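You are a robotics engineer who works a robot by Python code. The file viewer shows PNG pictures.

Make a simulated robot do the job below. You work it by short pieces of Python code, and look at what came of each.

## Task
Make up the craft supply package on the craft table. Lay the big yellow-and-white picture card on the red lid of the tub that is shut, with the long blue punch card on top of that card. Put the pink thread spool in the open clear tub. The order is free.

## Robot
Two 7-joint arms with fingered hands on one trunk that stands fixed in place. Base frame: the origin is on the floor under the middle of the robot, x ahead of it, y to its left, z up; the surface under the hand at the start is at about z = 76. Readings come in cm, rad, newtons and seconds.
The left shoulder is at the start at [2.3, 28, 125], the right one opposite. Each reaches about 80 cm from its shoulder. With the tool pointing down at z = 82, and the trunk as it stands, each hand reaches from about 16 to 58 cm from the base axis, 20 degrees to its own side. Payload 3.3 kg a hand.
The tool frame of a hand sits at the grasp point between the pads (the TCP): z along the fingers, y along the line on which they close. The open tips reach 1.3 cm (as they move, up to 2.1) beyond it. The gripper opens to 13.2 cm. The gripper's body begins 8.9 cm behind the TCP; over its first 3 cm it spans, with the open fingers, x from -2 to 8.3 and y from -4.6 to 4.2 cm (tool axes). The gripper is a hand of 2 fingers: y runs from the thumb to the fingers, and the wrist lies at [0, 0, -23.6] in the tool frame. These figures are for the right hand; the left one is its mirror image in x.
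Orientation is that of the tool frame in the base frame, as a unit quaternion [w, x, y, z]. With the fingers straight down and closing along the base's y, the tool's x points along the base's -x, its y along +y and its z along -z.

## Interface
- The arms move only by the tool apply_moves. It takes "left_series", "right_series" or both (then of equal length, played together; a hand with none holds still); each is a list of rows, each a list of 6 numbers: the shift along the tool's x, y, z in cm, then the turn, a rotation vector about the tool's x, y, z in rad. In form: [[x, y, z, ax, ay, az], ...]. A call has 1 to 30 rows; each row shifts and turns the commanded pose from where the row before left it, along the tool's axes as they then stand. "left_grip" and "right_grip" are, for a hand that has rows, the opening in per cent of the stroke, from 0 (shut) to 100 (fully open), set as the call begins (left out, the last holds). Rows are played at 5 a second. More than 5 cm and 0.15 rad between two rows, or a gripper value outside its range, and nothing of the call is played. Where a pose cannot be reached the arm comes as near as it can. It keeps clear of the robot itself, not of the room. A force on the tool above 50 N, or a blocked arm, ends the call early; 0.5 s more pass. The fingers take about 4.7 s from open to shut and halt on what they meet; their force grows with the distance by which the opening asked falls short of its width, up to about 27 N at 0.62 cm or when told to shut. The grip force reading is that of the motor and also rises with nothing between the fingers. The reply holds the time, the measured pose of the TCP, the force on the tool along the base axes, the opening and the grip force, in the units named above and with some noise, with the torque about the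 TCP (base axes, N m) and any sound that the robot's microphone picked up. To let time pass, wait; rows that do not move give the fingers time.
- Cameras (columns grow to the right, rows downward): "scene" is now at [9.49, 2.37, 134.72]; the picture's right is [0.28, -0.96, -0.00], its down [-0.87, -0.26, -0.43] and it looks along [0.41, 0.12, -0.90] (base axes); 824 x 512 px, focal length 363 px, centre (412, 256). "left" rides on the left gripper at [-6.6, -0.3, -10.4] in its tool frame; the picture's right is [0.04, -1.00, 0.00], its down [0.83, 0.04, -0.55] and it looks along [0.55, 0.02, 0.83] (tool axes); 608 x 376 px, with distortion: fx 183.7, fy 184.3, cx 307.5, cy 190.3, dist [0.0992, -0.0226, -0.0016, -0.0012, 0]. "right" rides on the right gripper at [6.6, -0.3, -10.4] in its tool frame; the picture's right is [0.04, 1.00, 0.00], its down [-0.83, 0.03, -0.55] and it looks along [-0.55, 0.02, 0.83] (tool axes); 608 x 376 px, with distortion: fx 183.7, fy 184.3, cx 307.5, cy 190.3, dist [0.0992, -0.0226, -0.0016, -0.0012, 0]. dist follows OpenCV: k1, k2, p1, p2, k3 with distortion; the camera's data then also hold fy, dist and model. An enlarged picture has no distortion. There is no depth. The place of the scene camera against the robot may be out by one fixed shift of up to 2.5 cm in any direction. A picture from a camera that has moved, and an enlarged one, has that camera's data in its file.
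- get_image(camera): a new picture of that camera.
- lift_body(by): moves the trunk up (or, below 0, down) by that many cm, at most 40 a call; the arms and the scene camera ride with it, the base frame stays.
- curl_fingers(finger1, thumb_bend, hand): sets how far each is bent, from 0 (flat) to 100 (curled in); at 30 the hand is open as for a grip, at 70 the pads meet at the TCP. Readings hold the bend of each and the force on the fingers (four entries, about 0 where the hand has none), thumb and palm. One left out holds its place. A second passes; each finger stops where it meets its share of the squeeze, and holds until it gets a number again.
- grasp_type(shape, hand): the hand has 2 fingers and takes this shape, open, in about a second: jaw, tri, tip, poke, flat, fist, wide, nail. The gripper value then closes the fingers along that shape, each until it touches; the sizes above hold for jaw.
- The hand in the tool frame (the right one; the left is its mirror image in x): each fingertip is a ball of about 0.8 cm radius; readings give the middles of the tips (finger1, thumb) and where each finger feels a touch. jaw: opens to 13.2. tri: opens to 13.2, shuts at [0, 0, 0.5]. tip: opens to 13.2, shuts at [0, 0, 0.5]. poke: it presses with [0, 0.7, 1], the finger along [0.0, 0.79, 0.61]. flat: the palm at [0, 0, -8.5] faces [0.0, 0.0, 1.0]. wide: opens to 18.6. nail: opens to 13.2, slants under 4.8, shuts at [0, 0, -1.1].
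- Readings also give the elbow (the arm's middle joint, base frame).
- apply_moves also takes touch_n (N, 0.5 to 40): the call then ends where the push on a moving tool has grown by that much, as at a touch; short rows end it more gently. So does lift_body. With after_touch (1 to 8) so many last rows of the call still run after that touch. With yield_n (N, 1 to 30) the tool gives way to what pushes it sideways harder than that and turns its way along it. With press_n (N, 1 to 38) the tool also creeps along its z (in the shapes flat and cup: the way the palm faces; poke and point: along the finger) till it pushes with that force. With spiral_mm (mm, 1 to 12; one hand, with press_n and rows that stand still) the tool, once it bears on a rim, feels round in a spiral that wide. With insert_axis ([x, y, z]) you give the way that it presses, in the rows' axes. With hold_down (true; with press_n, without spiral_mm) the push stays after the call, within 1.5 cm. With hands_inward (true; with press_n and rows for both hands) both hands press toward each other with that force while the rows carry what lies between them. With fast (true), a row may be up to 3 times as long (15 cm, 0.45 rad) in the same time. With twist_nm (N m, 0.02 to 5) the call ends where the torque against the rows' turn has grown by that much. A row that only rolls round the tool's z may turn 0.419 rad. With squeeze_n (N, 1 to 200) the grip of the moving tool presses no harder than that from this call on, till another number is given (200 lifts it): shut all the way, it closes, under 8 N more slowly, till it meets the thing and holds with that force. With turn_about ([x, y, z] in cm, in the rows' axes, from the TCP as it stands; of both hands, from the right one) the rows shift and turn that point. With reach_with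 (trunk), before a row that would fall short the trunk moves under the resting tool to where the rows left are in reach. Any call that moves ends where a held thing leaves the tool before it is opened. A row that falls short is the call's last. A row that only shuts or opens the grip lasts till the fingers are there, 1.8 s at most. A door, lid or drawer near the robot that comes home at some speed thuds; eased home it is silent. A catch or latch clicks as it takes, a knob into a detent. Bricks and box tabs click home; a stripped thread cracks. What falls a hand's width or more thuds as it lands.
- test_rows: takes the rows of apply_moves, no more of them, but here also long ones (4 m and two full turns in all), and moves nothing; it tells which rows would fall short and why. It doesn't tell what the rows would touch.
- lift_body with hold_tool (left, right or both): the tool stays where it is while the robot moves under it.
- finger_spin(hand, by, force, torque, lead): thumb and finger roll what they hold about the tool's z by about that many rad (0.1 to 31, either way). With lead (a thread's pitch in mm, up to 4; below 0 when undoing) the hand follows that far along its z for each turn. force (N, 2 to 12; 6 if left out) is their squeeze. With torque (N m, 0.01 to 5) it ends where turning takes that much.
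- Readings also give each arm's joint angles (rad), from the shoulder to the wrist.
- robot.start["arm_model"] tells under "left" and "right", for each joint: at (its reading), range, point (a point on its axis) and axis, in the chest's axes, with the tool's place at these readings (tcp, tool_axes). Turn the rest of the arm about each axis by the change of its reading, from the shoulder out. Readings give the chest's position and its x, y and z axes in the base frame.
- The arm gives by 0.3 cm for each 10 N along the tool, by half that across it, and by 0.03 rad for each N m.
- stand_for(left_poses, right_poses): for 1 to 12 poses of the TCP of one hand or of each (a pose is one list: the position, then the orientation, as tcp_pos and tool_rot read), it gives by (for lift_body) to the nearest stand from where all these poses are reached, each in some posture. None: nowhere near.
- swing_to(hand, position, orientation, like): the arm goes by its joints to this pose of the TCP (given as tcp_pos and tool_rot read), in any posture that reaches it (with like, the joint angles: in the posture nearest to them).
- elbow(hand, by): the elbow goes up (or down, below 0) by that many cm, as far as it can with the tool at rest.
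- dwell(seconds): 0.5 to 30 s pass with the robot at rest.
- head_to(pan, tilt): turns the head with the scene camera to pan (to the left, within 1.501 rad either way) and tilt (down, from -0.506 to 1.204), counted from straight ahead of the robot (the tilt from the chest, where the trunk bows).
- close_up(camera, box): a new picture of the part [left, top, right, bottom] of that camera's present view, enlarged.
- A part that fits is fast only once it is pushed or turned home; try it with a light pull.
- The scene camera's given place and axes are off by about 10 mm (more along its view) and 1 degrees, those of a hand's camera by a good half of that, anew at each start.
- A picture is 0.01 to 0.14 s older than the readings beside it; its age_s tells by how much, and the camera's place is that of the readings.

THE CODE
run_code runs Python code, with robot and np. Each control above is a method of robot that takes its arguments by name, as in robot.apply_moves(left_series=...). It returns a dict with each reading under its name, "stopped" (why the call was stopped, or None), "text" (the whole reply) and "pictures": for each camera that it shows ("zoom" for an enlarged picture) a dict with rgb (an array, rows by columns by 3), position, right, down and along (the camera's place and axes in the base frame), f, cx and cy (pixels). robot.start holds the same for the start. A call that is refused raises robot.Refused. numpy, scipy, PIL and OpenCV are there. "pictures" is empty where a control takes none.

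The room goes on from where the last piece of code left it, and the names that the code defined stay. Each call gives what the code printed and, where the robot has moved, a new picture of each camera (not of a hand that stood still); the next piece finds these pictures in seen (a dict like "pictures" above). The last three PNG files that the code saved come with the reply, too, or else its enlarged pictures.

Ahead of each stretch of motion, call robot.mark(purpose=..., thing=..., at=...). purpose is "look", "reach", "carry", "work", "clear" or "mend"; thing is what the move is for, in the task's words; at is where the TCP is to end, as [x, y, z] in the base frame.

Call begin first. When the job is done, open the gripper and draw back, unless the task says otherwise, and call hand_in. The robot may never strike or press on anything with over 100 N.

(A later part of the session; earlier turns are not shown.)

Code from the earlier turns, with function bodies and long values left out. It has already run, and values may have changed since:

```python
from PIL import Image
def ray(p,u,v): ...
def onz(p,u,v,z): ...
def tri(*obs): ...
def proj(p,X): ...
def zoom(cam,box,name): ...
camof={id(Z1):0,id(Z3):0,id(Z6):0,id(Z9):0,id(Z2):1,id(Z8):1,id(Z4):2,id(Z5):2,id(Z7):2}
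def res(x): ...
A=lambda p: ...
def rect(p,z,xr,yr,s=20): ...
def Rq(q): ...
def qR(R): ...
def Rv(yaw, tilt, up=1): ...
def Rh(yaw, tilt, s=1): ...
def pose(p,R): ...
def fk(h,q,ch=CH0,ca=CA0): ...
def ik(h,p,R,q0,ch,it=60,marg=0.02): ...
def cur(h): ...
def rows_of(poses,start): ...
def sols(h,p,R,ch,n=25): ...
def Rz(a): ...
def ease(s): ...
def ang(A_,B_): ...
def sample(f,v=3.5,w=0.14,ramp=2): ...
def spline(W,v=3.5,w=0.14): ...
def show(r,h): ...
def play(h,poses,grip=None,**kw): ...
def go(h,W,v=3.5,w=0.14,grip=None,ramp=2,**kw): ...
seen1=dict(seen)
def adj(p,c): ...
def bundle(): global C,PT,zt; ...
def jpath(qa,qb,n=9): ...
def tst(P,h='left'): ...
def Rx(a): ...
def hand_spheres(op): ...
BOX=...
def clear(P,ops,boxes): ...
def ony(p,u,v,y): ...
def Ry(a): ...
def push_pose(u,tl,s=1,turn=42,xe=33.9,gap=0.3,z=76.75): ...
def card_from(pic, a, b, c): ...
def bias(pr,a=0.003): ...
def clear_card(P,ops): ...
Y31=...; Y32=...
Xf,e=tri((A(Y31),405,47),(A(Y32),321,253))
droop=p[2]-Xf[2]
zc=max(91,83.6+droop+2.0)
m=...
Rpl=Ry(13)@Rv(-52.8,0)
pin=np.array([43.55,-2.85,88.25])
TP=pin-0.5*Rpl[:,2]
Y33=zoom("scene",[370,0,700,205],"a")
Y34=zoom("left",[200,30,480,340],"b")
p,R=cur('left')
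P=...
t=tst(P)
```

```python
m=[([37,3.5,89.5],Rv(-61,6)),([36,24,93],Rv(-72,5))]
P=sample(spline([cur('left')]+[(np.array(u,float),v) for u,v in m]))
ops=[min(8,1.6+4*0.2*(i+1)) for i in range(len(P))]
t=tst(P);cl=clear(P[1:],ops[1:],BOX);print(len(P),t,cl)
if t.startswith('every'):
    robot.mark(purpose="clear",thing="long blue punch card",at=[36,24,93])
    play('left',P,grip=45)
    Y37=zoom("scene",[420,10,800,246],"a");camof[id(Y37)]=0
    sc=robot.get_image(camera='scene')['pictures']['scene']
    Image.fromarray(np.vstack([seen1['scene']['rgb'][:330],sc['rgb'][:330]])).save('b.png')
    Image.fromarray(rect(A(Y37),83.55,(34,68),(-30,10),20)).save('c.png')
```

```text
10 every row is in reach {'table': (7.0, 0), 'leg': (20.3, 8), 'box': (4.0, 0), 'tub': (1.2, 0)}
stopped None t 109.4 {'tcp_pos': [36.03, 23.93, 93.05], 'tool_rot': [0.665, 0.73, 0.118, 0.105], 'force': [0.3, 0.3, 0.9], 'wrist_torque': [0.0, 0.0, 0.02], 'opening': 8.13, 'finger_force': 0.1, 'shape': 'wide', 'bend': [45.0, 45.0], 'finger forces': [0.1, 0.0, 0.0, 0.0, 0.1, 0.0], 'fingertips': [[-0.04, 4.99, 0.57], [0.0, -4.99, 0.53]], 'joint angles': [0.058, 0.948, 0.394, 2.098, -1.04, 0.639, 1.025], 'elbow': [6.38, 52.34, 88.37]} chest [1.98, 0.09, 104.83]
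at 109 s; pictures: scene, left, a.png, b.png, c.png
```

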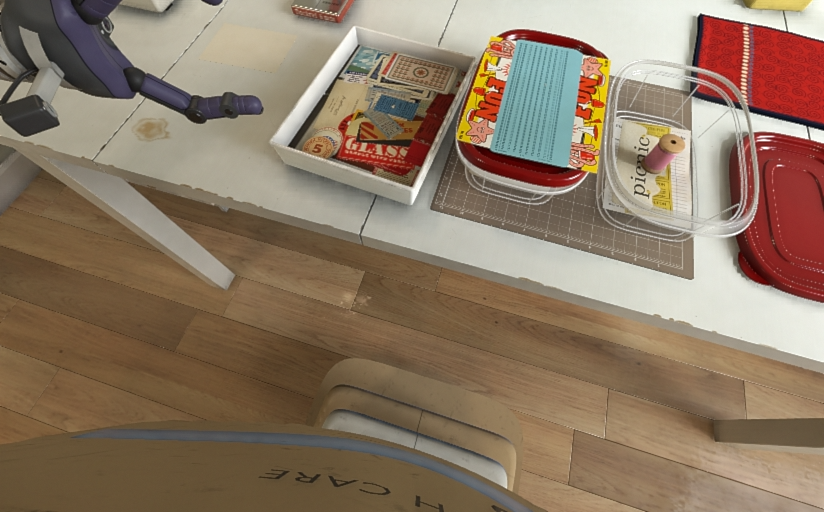

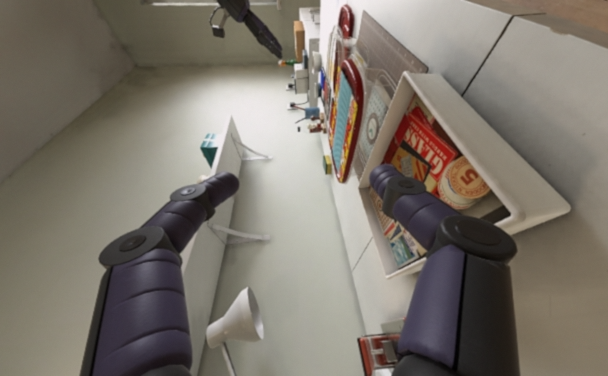

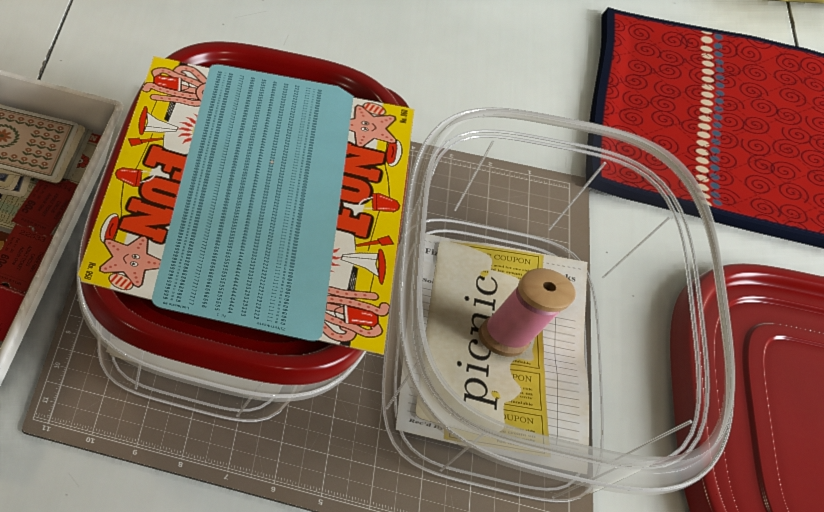

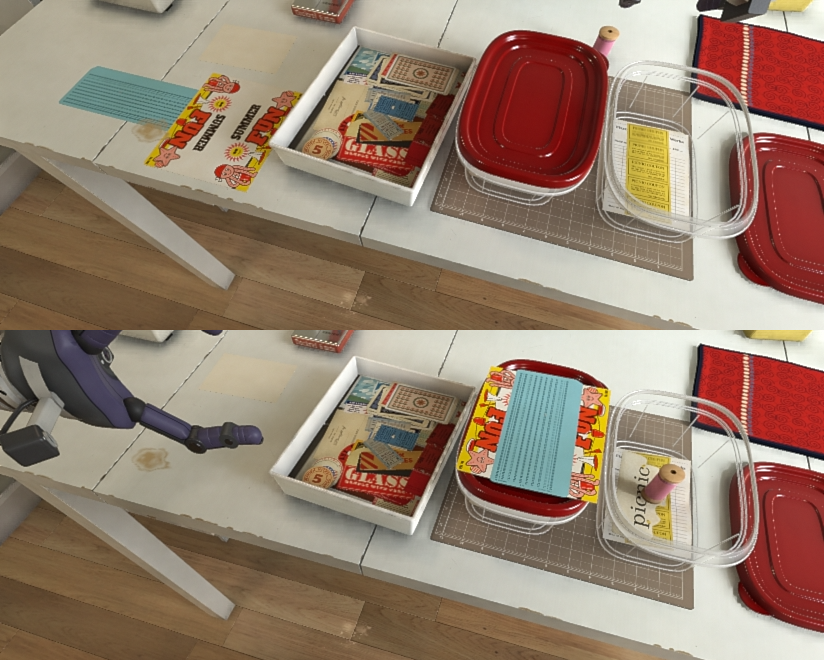

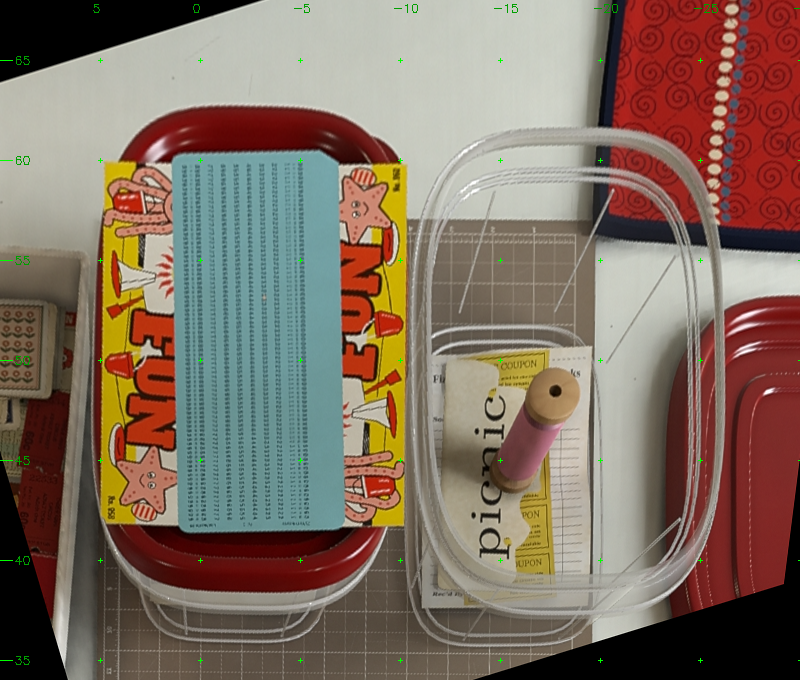

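Request:
hand_in()

```text
Handed in.
```

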